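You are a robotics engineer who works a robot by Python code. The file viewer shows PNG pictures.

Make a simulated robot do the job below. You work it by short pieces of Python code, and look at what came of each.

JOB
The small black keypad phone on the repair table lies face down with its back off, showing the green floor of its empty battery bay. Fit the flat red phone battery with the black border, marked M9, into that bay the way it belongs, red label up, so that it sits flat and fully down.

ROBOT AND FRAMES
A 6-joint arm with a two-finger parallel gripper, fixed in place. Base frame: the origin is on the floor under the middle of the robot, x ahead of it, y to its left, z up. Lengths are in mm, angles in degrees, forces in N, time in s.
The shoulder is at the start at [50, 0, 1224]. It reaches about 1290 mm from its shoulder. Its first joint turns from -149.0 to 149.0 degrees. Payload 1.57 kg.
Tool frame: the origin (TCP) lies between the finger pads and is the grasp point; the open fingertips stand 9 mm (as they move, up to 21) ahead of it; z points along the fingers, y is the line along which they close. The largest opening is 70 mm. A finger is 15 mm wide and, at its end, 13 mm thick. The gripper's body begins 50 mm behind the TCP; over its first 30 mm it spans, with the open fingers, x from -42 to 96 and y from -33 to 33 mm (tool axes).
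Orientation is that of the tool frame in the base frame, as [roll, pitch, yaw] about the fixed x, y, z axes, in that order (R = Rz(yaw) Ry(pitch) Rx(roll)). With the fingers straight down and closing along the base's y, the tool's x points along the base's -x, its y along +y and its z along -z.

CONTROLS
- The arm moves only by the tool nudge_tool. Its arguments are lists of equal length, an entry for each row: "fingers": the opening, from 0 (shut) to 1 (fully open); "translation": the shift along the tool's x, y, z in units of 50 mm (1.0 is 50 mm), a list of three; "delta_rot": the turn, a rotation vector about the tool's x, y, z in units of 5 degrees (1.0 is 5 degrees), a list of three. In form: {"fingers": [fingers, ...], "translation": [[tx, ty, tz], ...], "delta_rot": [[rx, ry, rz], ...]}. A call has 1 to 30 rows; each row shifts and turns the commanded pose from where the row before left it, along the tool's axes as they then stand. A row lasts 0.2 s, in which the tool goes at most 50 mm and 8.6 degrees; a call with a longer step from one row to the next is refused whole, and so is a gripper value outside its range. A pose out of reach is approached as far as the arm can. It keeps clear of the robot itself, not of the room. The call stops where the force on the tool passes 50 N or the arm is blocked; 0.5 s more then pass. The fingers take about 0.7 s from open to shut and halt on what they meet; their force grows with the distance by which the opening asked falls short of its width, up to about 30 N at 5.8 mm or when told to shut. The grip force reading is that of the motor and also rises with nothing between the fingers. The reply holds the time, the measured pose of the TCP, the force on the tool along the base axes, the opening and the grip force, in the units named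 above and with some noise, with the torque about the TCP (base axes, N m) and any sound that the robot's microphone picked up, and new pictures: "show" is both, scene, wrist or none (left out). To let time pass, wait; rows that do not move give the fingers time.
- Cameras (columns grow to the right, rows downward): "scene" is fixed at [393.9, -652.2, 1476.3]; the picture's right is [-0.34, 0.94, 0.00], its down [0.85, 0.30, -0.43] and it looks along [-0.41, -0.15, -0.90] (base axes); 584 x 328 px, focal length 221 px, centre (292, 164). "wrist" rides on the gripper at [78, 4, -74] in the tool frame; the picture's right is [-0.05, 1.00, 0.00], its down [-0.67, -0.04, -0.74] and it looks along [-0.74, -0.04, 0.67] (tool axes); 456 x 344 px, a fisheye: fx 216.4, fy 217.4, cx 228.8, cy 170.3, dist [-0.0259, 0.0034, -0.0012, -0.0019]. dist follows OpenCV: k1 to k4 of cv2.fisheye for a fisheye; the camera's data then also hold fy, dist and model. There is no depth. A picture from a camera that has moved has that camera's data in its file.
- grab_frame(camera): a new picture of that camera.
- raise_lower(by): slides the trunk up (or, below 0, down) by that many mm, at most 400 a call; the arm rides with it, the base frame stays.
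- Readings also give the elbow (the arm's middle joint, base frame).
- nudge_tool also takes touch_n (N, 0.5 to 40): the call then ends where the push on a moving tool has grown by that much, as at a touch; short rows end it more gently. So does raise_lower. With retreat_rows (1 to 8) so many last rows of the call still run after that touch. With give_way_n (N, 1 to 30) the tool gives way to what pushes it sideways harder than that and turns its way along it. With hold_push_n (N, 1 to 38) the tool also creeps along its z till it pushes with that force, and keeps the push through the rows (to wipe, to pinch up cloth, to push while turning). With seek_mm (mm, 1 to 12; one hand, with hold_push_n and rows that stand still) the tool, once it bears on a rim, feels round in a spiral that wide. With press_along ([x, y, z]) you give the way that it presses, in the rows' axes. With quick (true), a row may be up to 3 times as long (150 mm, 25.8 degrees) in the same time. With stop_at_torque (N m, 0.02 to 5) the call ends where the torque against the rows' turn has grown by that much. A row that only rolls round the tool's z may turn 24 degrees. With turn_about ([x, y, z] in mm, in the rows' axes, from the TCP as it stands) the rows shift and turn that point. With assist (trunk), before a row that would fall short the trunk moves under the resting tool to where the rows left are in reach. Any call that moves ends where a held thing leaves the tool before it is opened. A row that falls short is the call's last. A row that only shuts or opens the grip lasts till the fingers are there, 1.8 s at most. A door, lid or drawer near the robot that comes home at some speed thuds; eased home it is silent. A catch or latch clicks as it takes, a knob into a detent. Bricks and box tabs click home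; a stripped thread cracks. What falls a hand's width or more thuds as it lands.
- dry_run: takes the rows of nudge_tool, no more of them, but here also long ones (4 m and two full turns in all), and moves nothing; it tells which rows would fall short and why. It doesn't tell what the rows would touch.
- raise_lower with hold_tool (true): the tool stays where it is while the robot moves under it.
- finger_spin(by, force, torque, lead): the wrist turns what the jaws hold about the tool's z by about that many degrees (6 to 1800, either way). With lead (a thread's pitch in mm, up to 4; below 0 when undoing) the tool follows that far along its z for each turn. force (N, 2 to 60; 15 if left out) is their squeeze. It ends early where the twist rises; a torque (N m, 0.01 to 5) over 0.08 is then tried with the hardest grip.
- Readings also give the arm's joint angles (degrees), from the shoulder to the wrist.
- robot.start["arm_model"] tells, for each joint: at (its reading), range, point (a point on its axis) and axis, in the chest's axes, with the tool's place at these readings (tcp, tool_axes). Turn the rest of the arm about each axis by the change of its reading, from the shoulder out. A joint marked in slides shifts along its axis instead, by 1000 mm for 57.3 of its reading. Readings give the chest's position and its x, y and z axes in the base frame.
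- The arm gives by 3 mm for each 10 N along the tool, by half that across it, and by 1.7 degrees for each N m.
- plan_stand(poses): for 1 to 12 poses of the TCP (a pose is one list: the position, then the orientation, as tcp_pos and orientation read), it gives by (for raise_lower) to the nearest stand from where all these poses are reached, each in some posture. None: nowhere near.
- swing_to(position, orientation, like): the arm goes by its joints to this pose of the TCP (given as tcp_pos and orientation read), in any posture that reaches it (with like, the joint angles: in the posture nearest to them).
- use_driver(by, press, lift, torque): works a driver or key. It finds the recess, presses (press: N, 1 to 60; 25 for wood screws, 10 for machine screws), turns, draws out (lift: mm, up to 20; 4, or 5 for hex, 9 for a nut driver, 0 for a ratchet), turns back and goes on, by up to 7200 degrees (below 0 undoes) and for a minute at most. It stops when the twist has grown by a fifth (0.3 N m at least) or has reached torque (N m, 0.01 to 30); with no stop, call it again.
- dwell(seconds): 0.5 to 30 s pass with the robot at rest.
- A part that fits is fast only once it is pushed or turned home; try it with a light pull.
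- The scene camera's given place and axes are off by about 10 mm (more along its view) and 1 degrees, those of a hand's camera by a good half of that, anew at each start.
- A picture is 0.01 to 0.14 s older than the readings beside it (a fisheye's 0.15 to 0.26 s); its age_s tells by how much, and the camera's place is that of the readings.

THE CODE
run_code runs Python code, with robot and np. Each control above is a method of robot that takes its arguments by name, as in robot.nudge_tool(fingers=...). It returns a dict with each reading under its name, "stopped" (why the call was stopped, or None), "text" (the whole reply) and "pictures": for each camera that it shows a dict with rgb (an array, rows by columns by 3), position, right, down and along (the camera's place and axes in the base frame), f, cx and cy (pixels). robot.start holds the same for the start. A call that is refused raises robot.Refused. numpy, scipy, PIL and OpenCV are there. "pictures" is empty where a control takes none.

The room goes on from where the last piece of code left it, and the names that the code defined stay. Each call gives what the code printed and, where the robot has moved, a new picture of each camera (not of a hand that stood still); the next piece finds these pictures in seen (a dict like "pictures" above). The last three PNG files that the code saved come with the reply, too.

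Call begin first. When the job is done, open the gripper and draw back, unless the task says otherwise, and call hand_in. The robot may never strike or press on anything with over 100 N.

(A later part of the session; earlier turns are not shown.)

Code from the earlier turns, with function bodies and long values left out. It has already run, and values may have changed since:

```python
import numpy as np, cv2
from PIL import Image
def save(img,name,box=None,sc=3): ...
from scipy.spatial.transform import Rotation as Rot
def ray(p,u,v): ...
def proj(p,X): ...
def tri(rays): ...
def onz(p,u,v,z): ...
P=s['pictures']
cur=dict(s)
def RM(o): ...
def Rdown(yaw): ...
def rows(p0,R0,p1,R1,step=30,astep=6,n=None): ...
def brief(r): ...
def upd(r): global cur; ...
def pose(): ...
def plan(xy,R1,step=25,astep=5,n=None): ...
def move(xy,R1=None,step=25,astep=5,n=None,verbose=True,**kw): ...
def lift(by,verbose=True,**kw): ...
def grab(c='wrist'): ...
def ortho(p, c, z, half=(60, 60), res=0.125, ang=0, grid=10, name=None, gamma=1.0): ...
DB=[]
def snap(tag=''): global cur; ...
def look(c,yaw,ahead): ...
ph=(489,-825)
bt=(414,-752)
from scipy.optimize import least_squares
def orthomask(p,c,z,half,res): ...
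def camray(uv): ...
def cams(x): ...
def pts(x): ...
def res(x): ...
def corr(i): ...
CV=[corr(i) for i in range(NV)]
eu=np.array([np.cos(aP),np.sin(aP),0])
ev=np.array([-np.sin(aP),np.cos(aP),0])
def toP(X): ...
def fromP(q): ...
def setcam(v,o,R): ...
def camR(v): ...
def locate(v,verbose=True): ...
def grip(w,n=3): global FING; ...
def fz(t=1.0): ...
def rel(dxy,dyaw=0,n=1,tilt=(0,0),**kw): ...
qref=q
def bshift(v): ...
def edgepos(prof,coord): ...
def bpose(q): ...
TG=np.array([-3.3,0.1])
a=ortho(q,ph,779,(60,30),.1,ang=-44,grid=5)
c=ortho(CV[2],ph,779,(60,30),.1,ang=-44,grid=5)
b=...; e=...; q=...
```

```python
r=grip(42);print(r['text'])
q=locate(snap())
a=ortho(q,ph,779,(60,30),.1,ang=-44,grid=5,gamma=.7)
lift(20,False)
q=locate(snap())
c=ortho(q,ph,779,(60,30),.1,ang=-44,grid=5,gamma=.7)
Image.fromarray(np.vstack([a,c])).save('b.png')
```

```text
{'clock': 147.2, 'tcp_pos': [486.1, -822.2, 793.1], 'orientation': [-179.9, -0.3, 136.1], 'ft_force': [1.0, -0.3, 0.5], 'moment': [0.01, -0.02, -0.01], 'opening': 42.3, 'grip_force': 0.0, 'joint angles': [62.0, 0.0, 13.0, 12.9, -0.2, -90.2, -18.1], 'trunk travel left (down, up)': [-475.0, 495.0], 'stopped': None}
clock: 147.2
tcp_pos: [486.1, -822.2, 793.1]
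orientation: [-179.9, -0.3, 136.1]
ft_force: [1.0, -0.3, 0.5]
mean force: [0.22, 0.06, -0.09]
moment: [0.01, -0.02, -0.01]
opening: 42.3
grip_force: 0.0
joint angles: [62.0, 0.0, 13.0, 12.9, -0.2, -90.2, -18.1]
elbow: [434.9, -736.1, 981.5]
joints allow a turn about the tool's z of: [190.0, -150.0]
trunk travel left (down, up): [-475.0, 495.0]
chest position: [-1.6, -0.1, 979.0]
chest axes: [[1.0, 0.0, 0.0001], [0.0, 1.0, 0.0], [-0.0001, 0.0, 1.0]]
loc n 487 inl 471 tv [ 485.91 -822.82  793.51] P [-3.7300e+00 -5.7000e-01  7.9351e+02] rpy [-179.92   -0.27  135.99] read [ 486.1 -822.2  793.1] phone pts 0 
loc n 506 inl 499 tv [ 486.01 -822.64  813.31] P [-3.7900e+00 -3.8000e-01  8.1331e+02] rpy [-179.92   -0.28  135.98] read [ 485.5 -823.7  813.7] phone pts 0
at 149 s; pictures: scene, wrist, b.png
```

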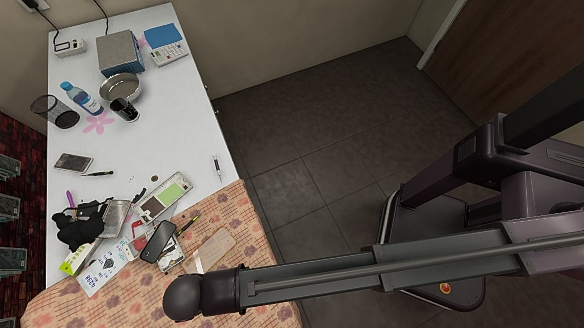

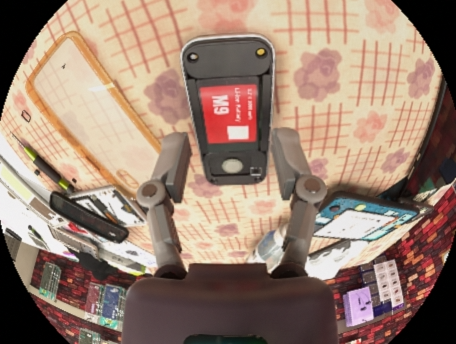

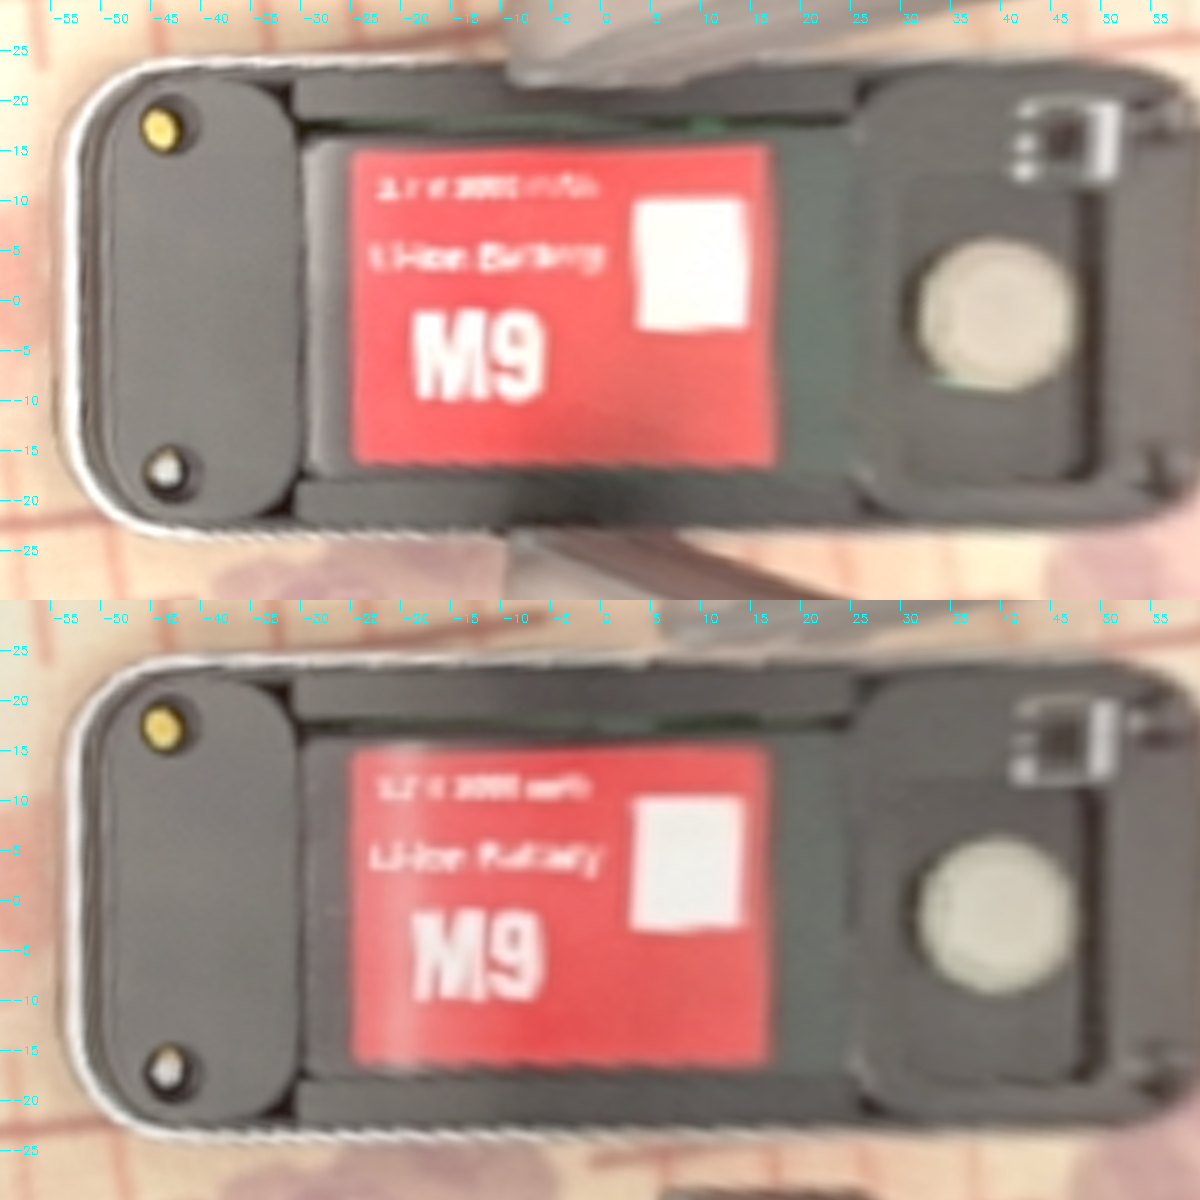

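```python
# template of the label from the picture taken on the table
TR=.2
tmpl=ortho(qref,bt,771.8,(26,17),TR,ang=65,grid=0)
us=np.arange(-26,26,TR);vs=np.arange(17,-17,-TR);U,V=np.meshgrid(us,vs)
sel=(U>-24.5)&(U<20)&(np.abs(V-.2)<16.4)
Lp=np.stack([U[sel]+0.6,V[sel]-0.25,0*U[sel]],1)[::3]
def feat(im):
    im=im.astype(np.float32);return cv2.GaussianBlur(im[...,0]/255.,(0,0),.01)
tv_=cv2.GaussianBlur(tmpl.astype(np.float32),(0,0),1.5)[sel][::3]
from scipy.ndimage import map_coordinates
def fitbat(qs,x0=(-3.3,-.3,779.5,0,0,0)):
    ims=[cv2.GaussianBlur(q['rgb'].astype(np.float32),(0,0),.6) for q in qs]
    a,b=Lp[:,0]/25,Lp[:,1]/17
    def f(x):
        R=Rot.from_euler('xyz',x[3:],degrees=True).as_matrix()
        W=fromP(Lp@R.T+x[:3]);out=[]
        for q,im in zip(qs,ims):
            uv=proj(q,W)
            for ch in (0,1):
                sm=map_coordinates(im[...,ch],[uv[:,1],uv[:,0]],order=1)
                t=tv_[:,ch];A=np.stack([t,t*a,t*b,a*0+1,a,b,a*a,a*b,b*b,a**3],1)
                c=np.linalg.lstsq(A,sm,rcond=None)[0];out.append(sm-A@c)
        return np.concatenate(out)
    so=least_squares(f,np.array(x0,float),loss='soft_l1',f_scale=8,diff_step=None,x_scale=[1,1,1,2,2,2],jac=lambda x:np.stack([(f(x+d)-f(x-d))/.1 for d in np.eye(6)*.05],1))
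    x=so.x;R=Rot.from_euler('xyz',x[3:],degrees=True).as_matrix()
    print('pose',x.round(2),'rms',np.sqrt(np.mean(so.fun**2)).round(1),'corner z (rear-,rear+,front-,front+)',[(round(float((R@[u,v,0])[2]+x[2]),2)) for u in (-26,26) for v in (-17,17)])
    return x
qa=q
cB=fromP([-3,0,0])[:2]
look(cB,190,5);qb=locate(DB[-1])
look(cB,136,0);look(cB,70,5);qc=locate(DB[-1])
x=fitbat([qa,qb,qc])
Image.fromarray(np.vstack([ortho(qq,ph,779,(60,30),.12,ang=-44,grid=5,gamma=.7) for qq in (qb,qc)])).save('b.png')
```

```text
loc n 416 inl 397 tv [ 492.3  -821.13  813.19] P [-3.2000e-01  5.0800e+00  8.1319e+02] rpy [ 1.7975e+02  1.6000e-01 -1.6976e+02] read [ 492.3 -820.6  813.5] phone pts 0 
loc n 383 inl 367 tv [ 485.86 -827.91  813.26] P [-2.4000e-01 -4.2800e+00  8.1326e+02] rpy [179.64   0.    70.2 ] read [ 485.5 -826.   813.1] phone pts 0 
pose [-3.5500e+00 -3.6000e-01  7.8026e+02 -1.3000e-01 -3.0300e+00  2.7000e-01] rms 10.0 corner z (rear-,rear+,front-,front+) [778.92, 778.84, 781.67, 781.6]
at 159 s; pictures: scene, wrist, b.png
```

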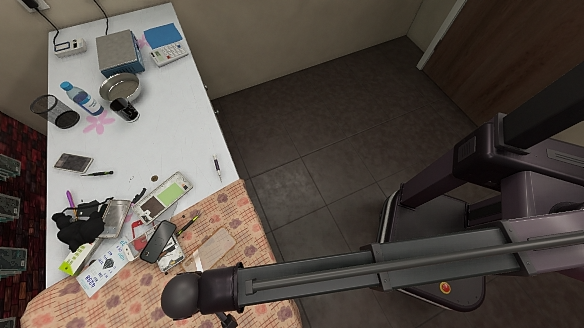

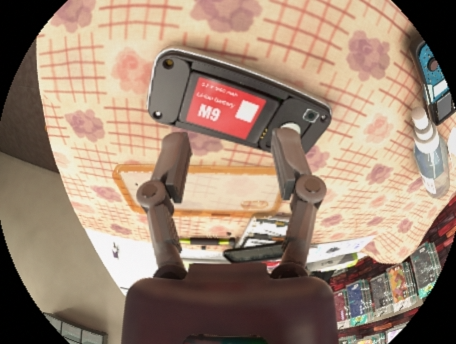

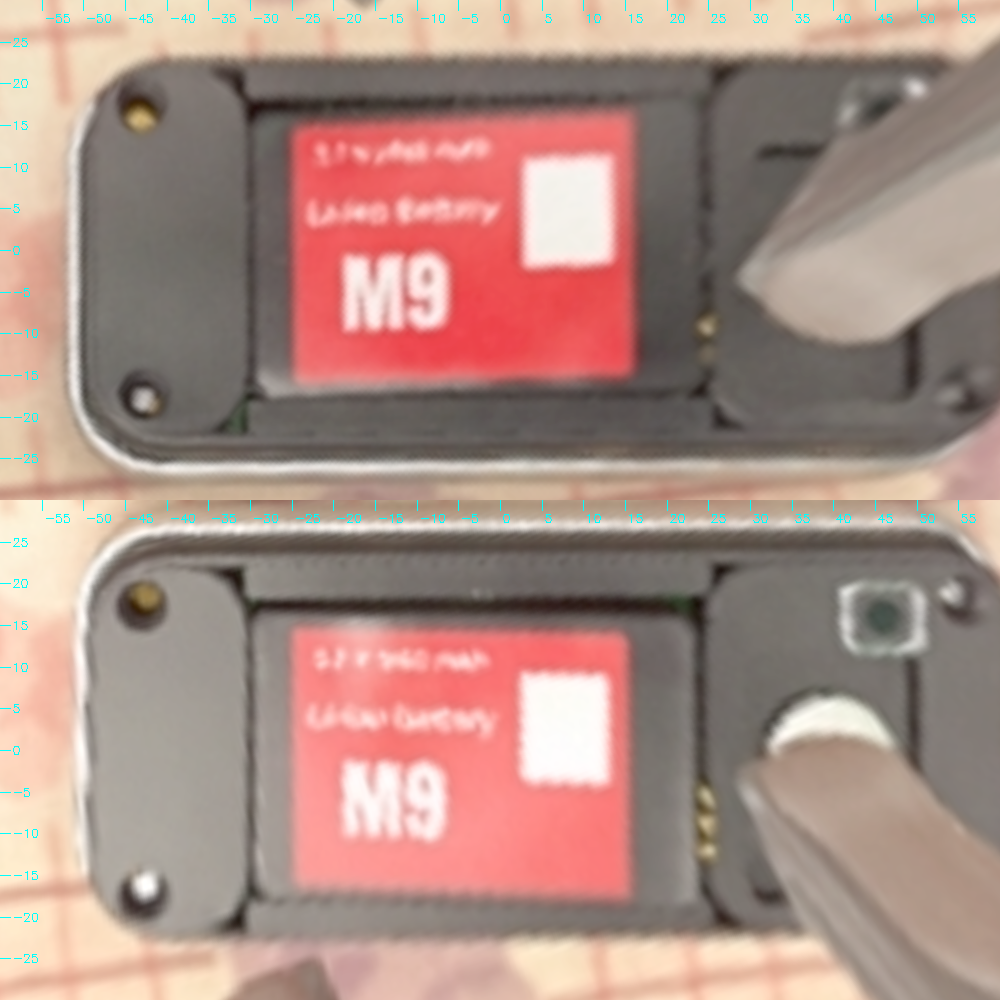

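```python
move(fromP([11,-1,0])[:2],Rdown(136.2),verbose=False)
grip(0,5)
lift(-8,False)
q=locate(snap())
err=np.array([10.5,-1])-toP(q['tv'])[:2]
if np.abs(err).max()>.8:
    rel(err[0]*eu+err[1]*ev);q=locate(snap())
log=[]
for k in range(14):
    r=lift(-1,False);txt=r['text']
    v=snap();f,m=np.array(cur['ft_force']),np.array(cur['moment'])
    q=locate(v,False);log.append(q)
    print(k,toP(q['tv']).round(2),f,m,[l for l in (txt+'\n'+cur['text']).split('\n') if 'sound' in l or 'click' in l or 'heard' in l])
    if f[2]>7: break
ortho(q,ph,779,(60,30),.1,ang=-44,grid=5,name='b.png',gamma=.7)
```

```text
{'clock': 163.5, 'tcp_pos': [497.4, -836.3, 814.5], 'orientation': [179.9, -0.2, 136.1], 'ft_force': [0.4, -0.1, -0.3], 'moment': [-0.02, -0.04, -0.02], 'opening': 0.1, 'grip_force': 22.6, 'joint angles': [61.9, 0.0, 13.5, 13.4, 0.1, -90.2, -18.0], 'trunk travel left (down, up)': [-495.0, 475.0], 'stopped': None}
loc n 487 inl 475 tv [ 497.13 -835.78  805.4 ] P [ 13.34  -2.11 805.4 ] rpy [ 1.7984e+02 -1.5000e-01  1.3610e+02] read [ 496.4 -836.   804.9] phone pts 0 
loc n 481 inl 472 tv [ 495.1  -833.24  805.44] P [ 10.11  -1.69 805.44] rpy [ 1.7988e+02 -1.4000e-01  1.3609e+02] read [ 495.3 -833.6  805.7] phone pts 0 
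0 [ 10.1   -1.85 804.27] [0.2 0.3 0.4] [-0.01  0.   -0.01] []
1 [ 10.17  -1.56 803.14] [0.  0.3 0.2] [-0.02  0.01 -0.04] []
2 [ 10.13  -1.67 803.13] [-0.4  0.4 -0.3] [ 0.03 -0.01 -0.06] []
3 [ 10.09  -1.75 801.97] [-0.6  0.3  0.8] [ 0.    0.03 -0.01] []
4 [ 10.17  -1.49 800.29] [0.3 0.5 0.6] [ 0.   -0.02  0.01] []
5 [ 10.09  -1.59 799.16] [ 1.2  0.1 -0.1] [-0.01  0.01  0.01] []
6 [ 10.1   -1.59 799.14] [-0.5  0.4 -0.6] [-0.01 -0.01  0.02] []
7 [ 10.05  -1.67 798.  ] [0.4 0.4 0.4] [ 0.01  0.04 -0.02] []
8 [ 10.02  -1.77 796.85] [0.  0.4 0.7] [0.04 0.01 0.  ] []
9 [ 10.42  -1.   795.7 ] [-0.1  0.3  0.3] [-0.02 -0.01  0.  ] []
10 [ 10.35  -1.1  794.57] [-0.9 -0.1  0.2] [0.02 0.02 0.  ] []
11 [ 10.31  -1.2  793.44] [ 0.4  0.4 -0.3] [-0.03 -0.01  0.  ] []
12 [ 10.22  -1.18 792.95] [ 0.4 -0.3  7.5] [-0.02  0.    0.05] []
at 180 s; pictures: scene, wrist, b.png
```

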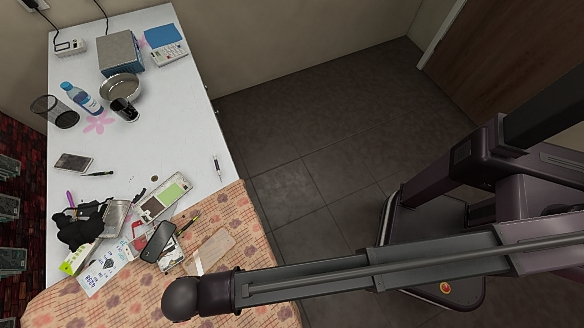

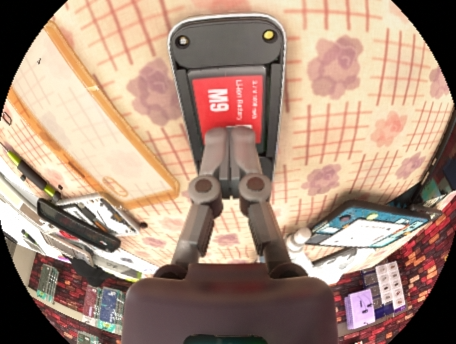

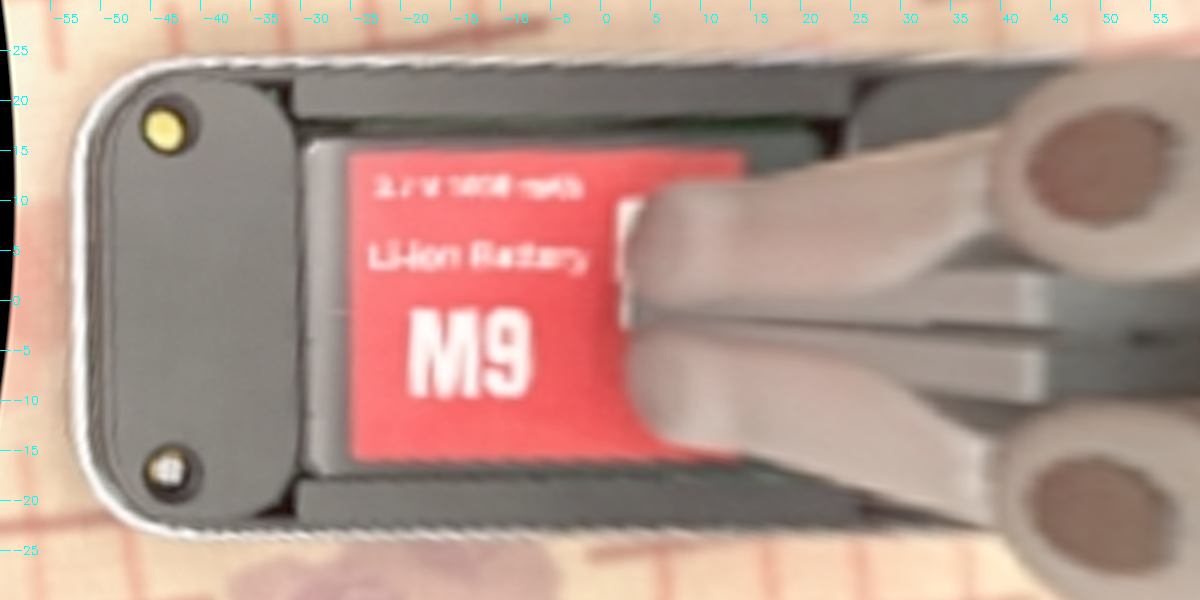

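```python
lift(21,False)
grip(70,5)
look(cB,136,0);qa=locate(DB[-1])
look(cB,205,5);qb=locate(DB[-1])
look(cB,136,0);look(cB,60,5);qc=locate(DB[-1])
look(cB,-20,5);qd=locate(DB[-1])
x=fitbat([qa,qb,qc,qd],(-3.6,-.3,779,0,0,0))
im=[ortho(qq,fromP([0,0,0]),779,(42,28),.12,ang=-44,grid=5,gamma=.7) for qq in (qa,qb,qc,qd)]
Image.fromarray(np.vstack([np.hstack(im[:2]),np.hstack(im[2:])])).save('b.png')
```

```text
{'clock': 182.2, 'tcp_pos': [494.8, -833.9, 813.9], 'orientation': [179.8, -0.2, 136.2], 'ft_force': [0.3, -0.3, 0.0], 'moment': [-0.02, 0.01, 0.01], 'opening': 70.2, 'grip_force': 0.0, 'joint angles': [61.9, 0.0, 13.4, 13.3, 0.1, -90.2, -18.0], 'trunk travel left (down, up)': [-495.0, 475.0], 'stopped': None}
loc n 507 inl 499 tv [ 487.57 -822.62  813.89] P [-2.6800e+00  7.2000e-01  8.1389e+02] rpy [-179.93    0.32  135.59] read [ 487.  -823.6  813.7] phone pts 1 [ 0.14 -0.02]
loc n 420 inl 398 tv [ 491.88 -818.96  813.69] P [ -2.13   6.34 813.69] rpy [ 1.7987e+02  9.0000e-02 -1.5496e+02] read [ 491.3 -818.4  813.8] phone pts 2 [-1.49 -0.89]
loc n 313 inl 297 tv [ 484.02 -827.42  813.8 ] P [ -1.9  -5.2 813.8] rpy [-179.83   -0.19   60.2 ] read [ 484.5 -826.8  813.6] phone pts 0 
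loc n 555 inl 518 tv [ 481.28 -821.46  813.94] P [ -8.01  -2.81 813.94] rpy [-179.65   -0.25  -20.11] read [ 482.1 -821.3  814. ] phone pts 2 [ 4.38 -2.19]
pose [-3.5500e+00 -2.6000e-01  7.7876e+02 -2.0000e-02  0.0000e+00  2.2000e-01] rms 9.3 corner z (rear-,rear+,front-,front+) [778.77, 778.76, 778.77, 778.75]
at 199 s; pictures: scene, wrist, b.png
```

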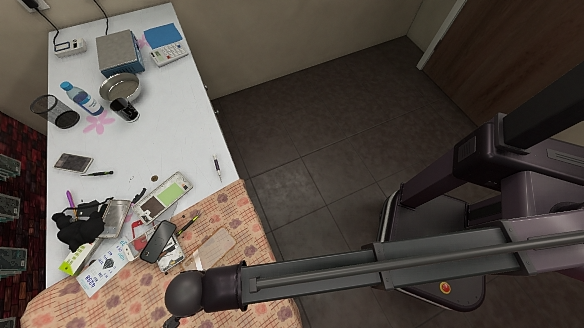

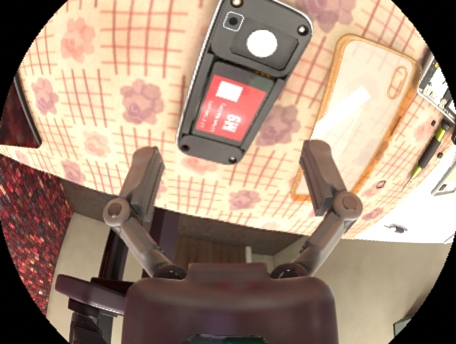

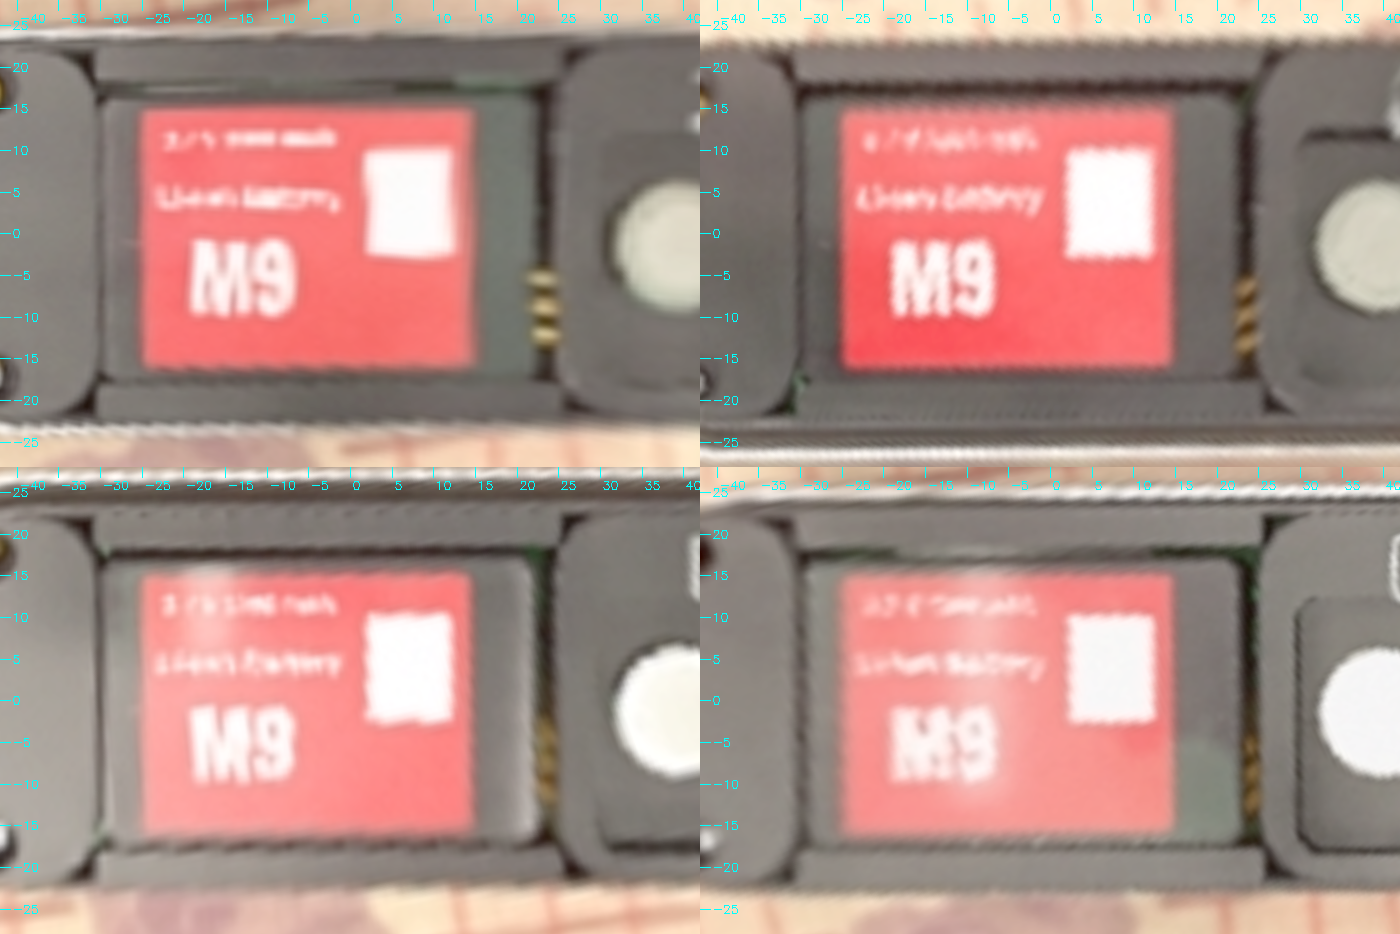

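```python
lift(200,False)
move((300,-700),Rdown(80),verbose=False)
move((60,-690),Rdown(170))
robot.dwell(seconds=2)
sc=grab('scene')
a=cv2.resize(P['scene']['rgb'][:, :320],None,fx=2.4,fy=2.4,interpolation=cv2.INTER_CUBIC);b=cv2.resize(sc['rgb'][:, :320],None,fx=2.4,fy=2.4,interpolation=cv2.INTER_CUBIC)
Image.fromarray(np.hstack([a,b])).save('a.png')
save(sc['rgb'],'b.png',(130,200,330,328),6)
```

```text
{'clock': 210.9, 'tcp_pos': [59.8, -690.1, 1014.3], 'orientation': [-180.0, -0.2, 170.1], 'ft_force': [-0.2, -1.5, -0.5], 'moment': [0.0, 0.02, -0.01], 'opening': 70.2, 'grip_force': 0.1, 'joint angles': [89.1, 0.0, 6.1, 6.0, -0.2, -90.0, -79.2], 'trunk travel left (down, up)': [-695.0, 275.0], 'stopped': None}
at 213 s; pictures: scene, wrist, a.png, b.png
```

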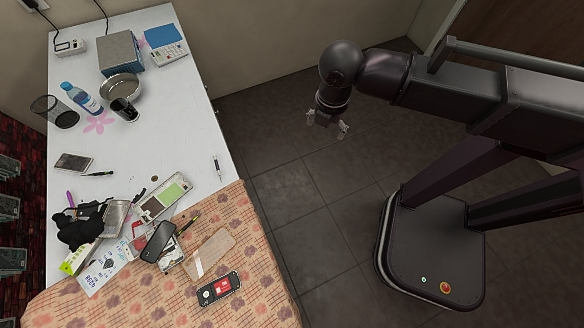

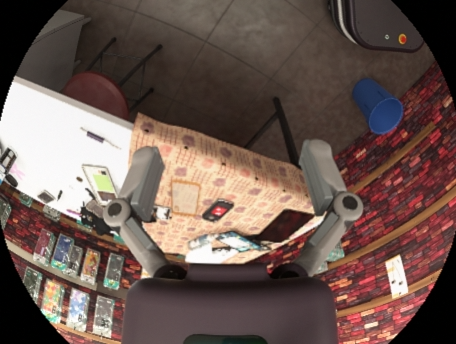

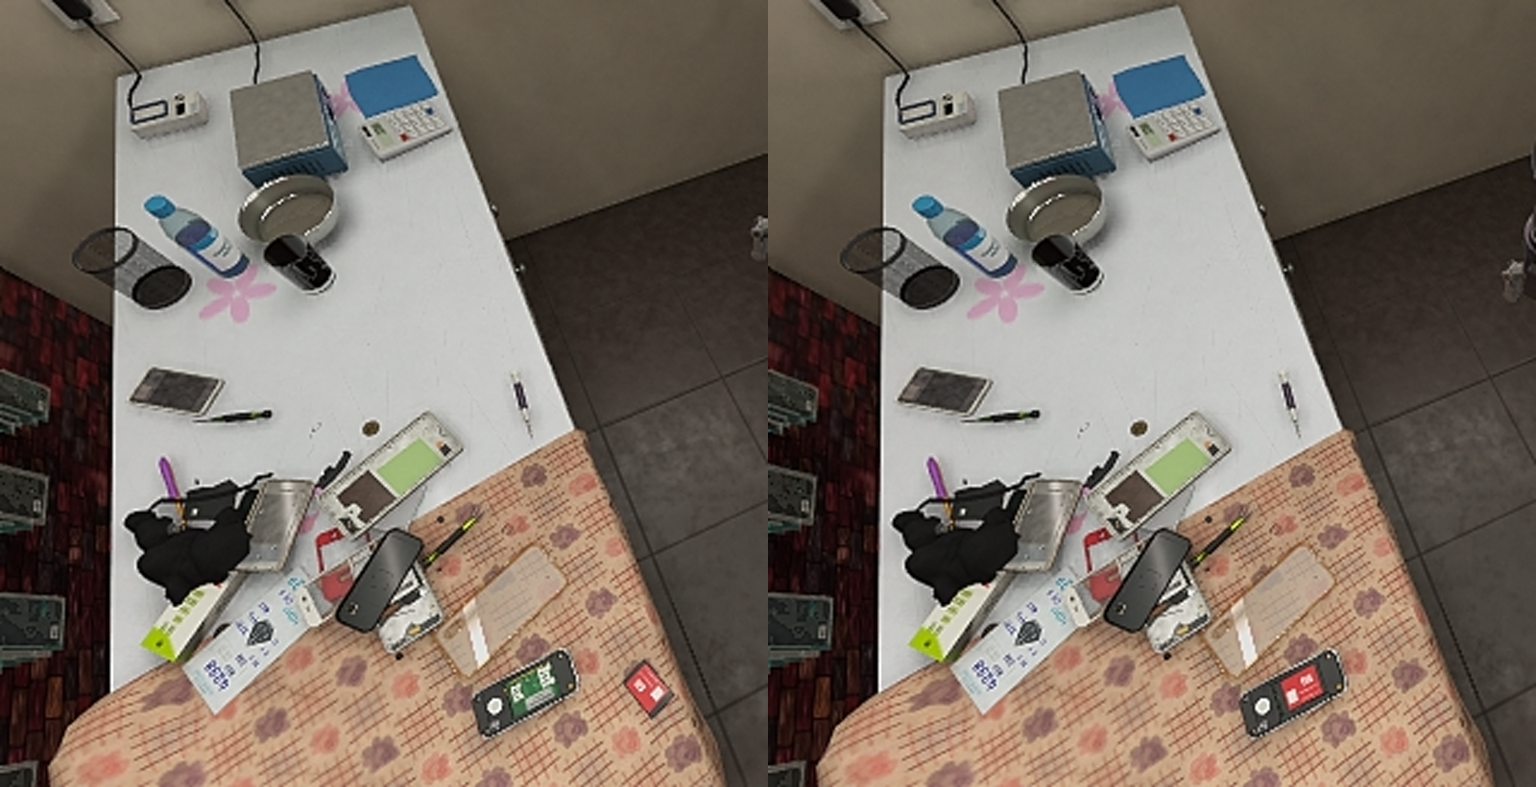

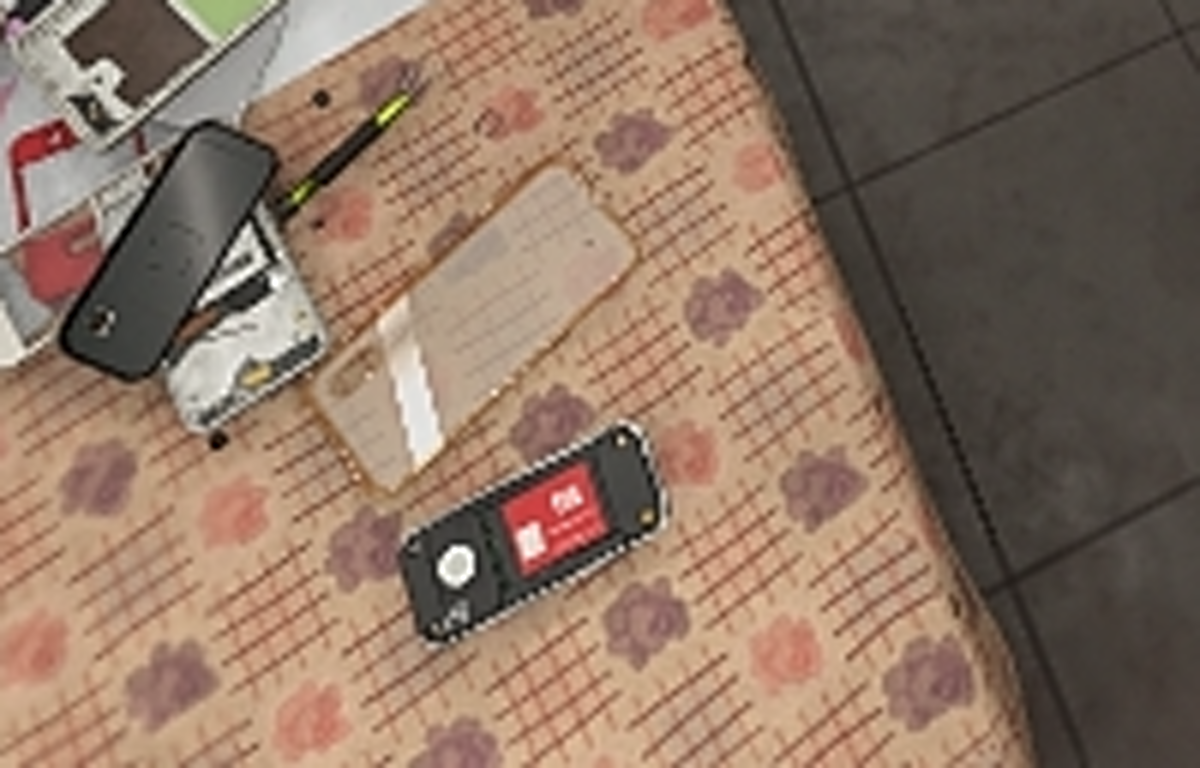

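Request:
hand_in()

```text
Handed in.
```

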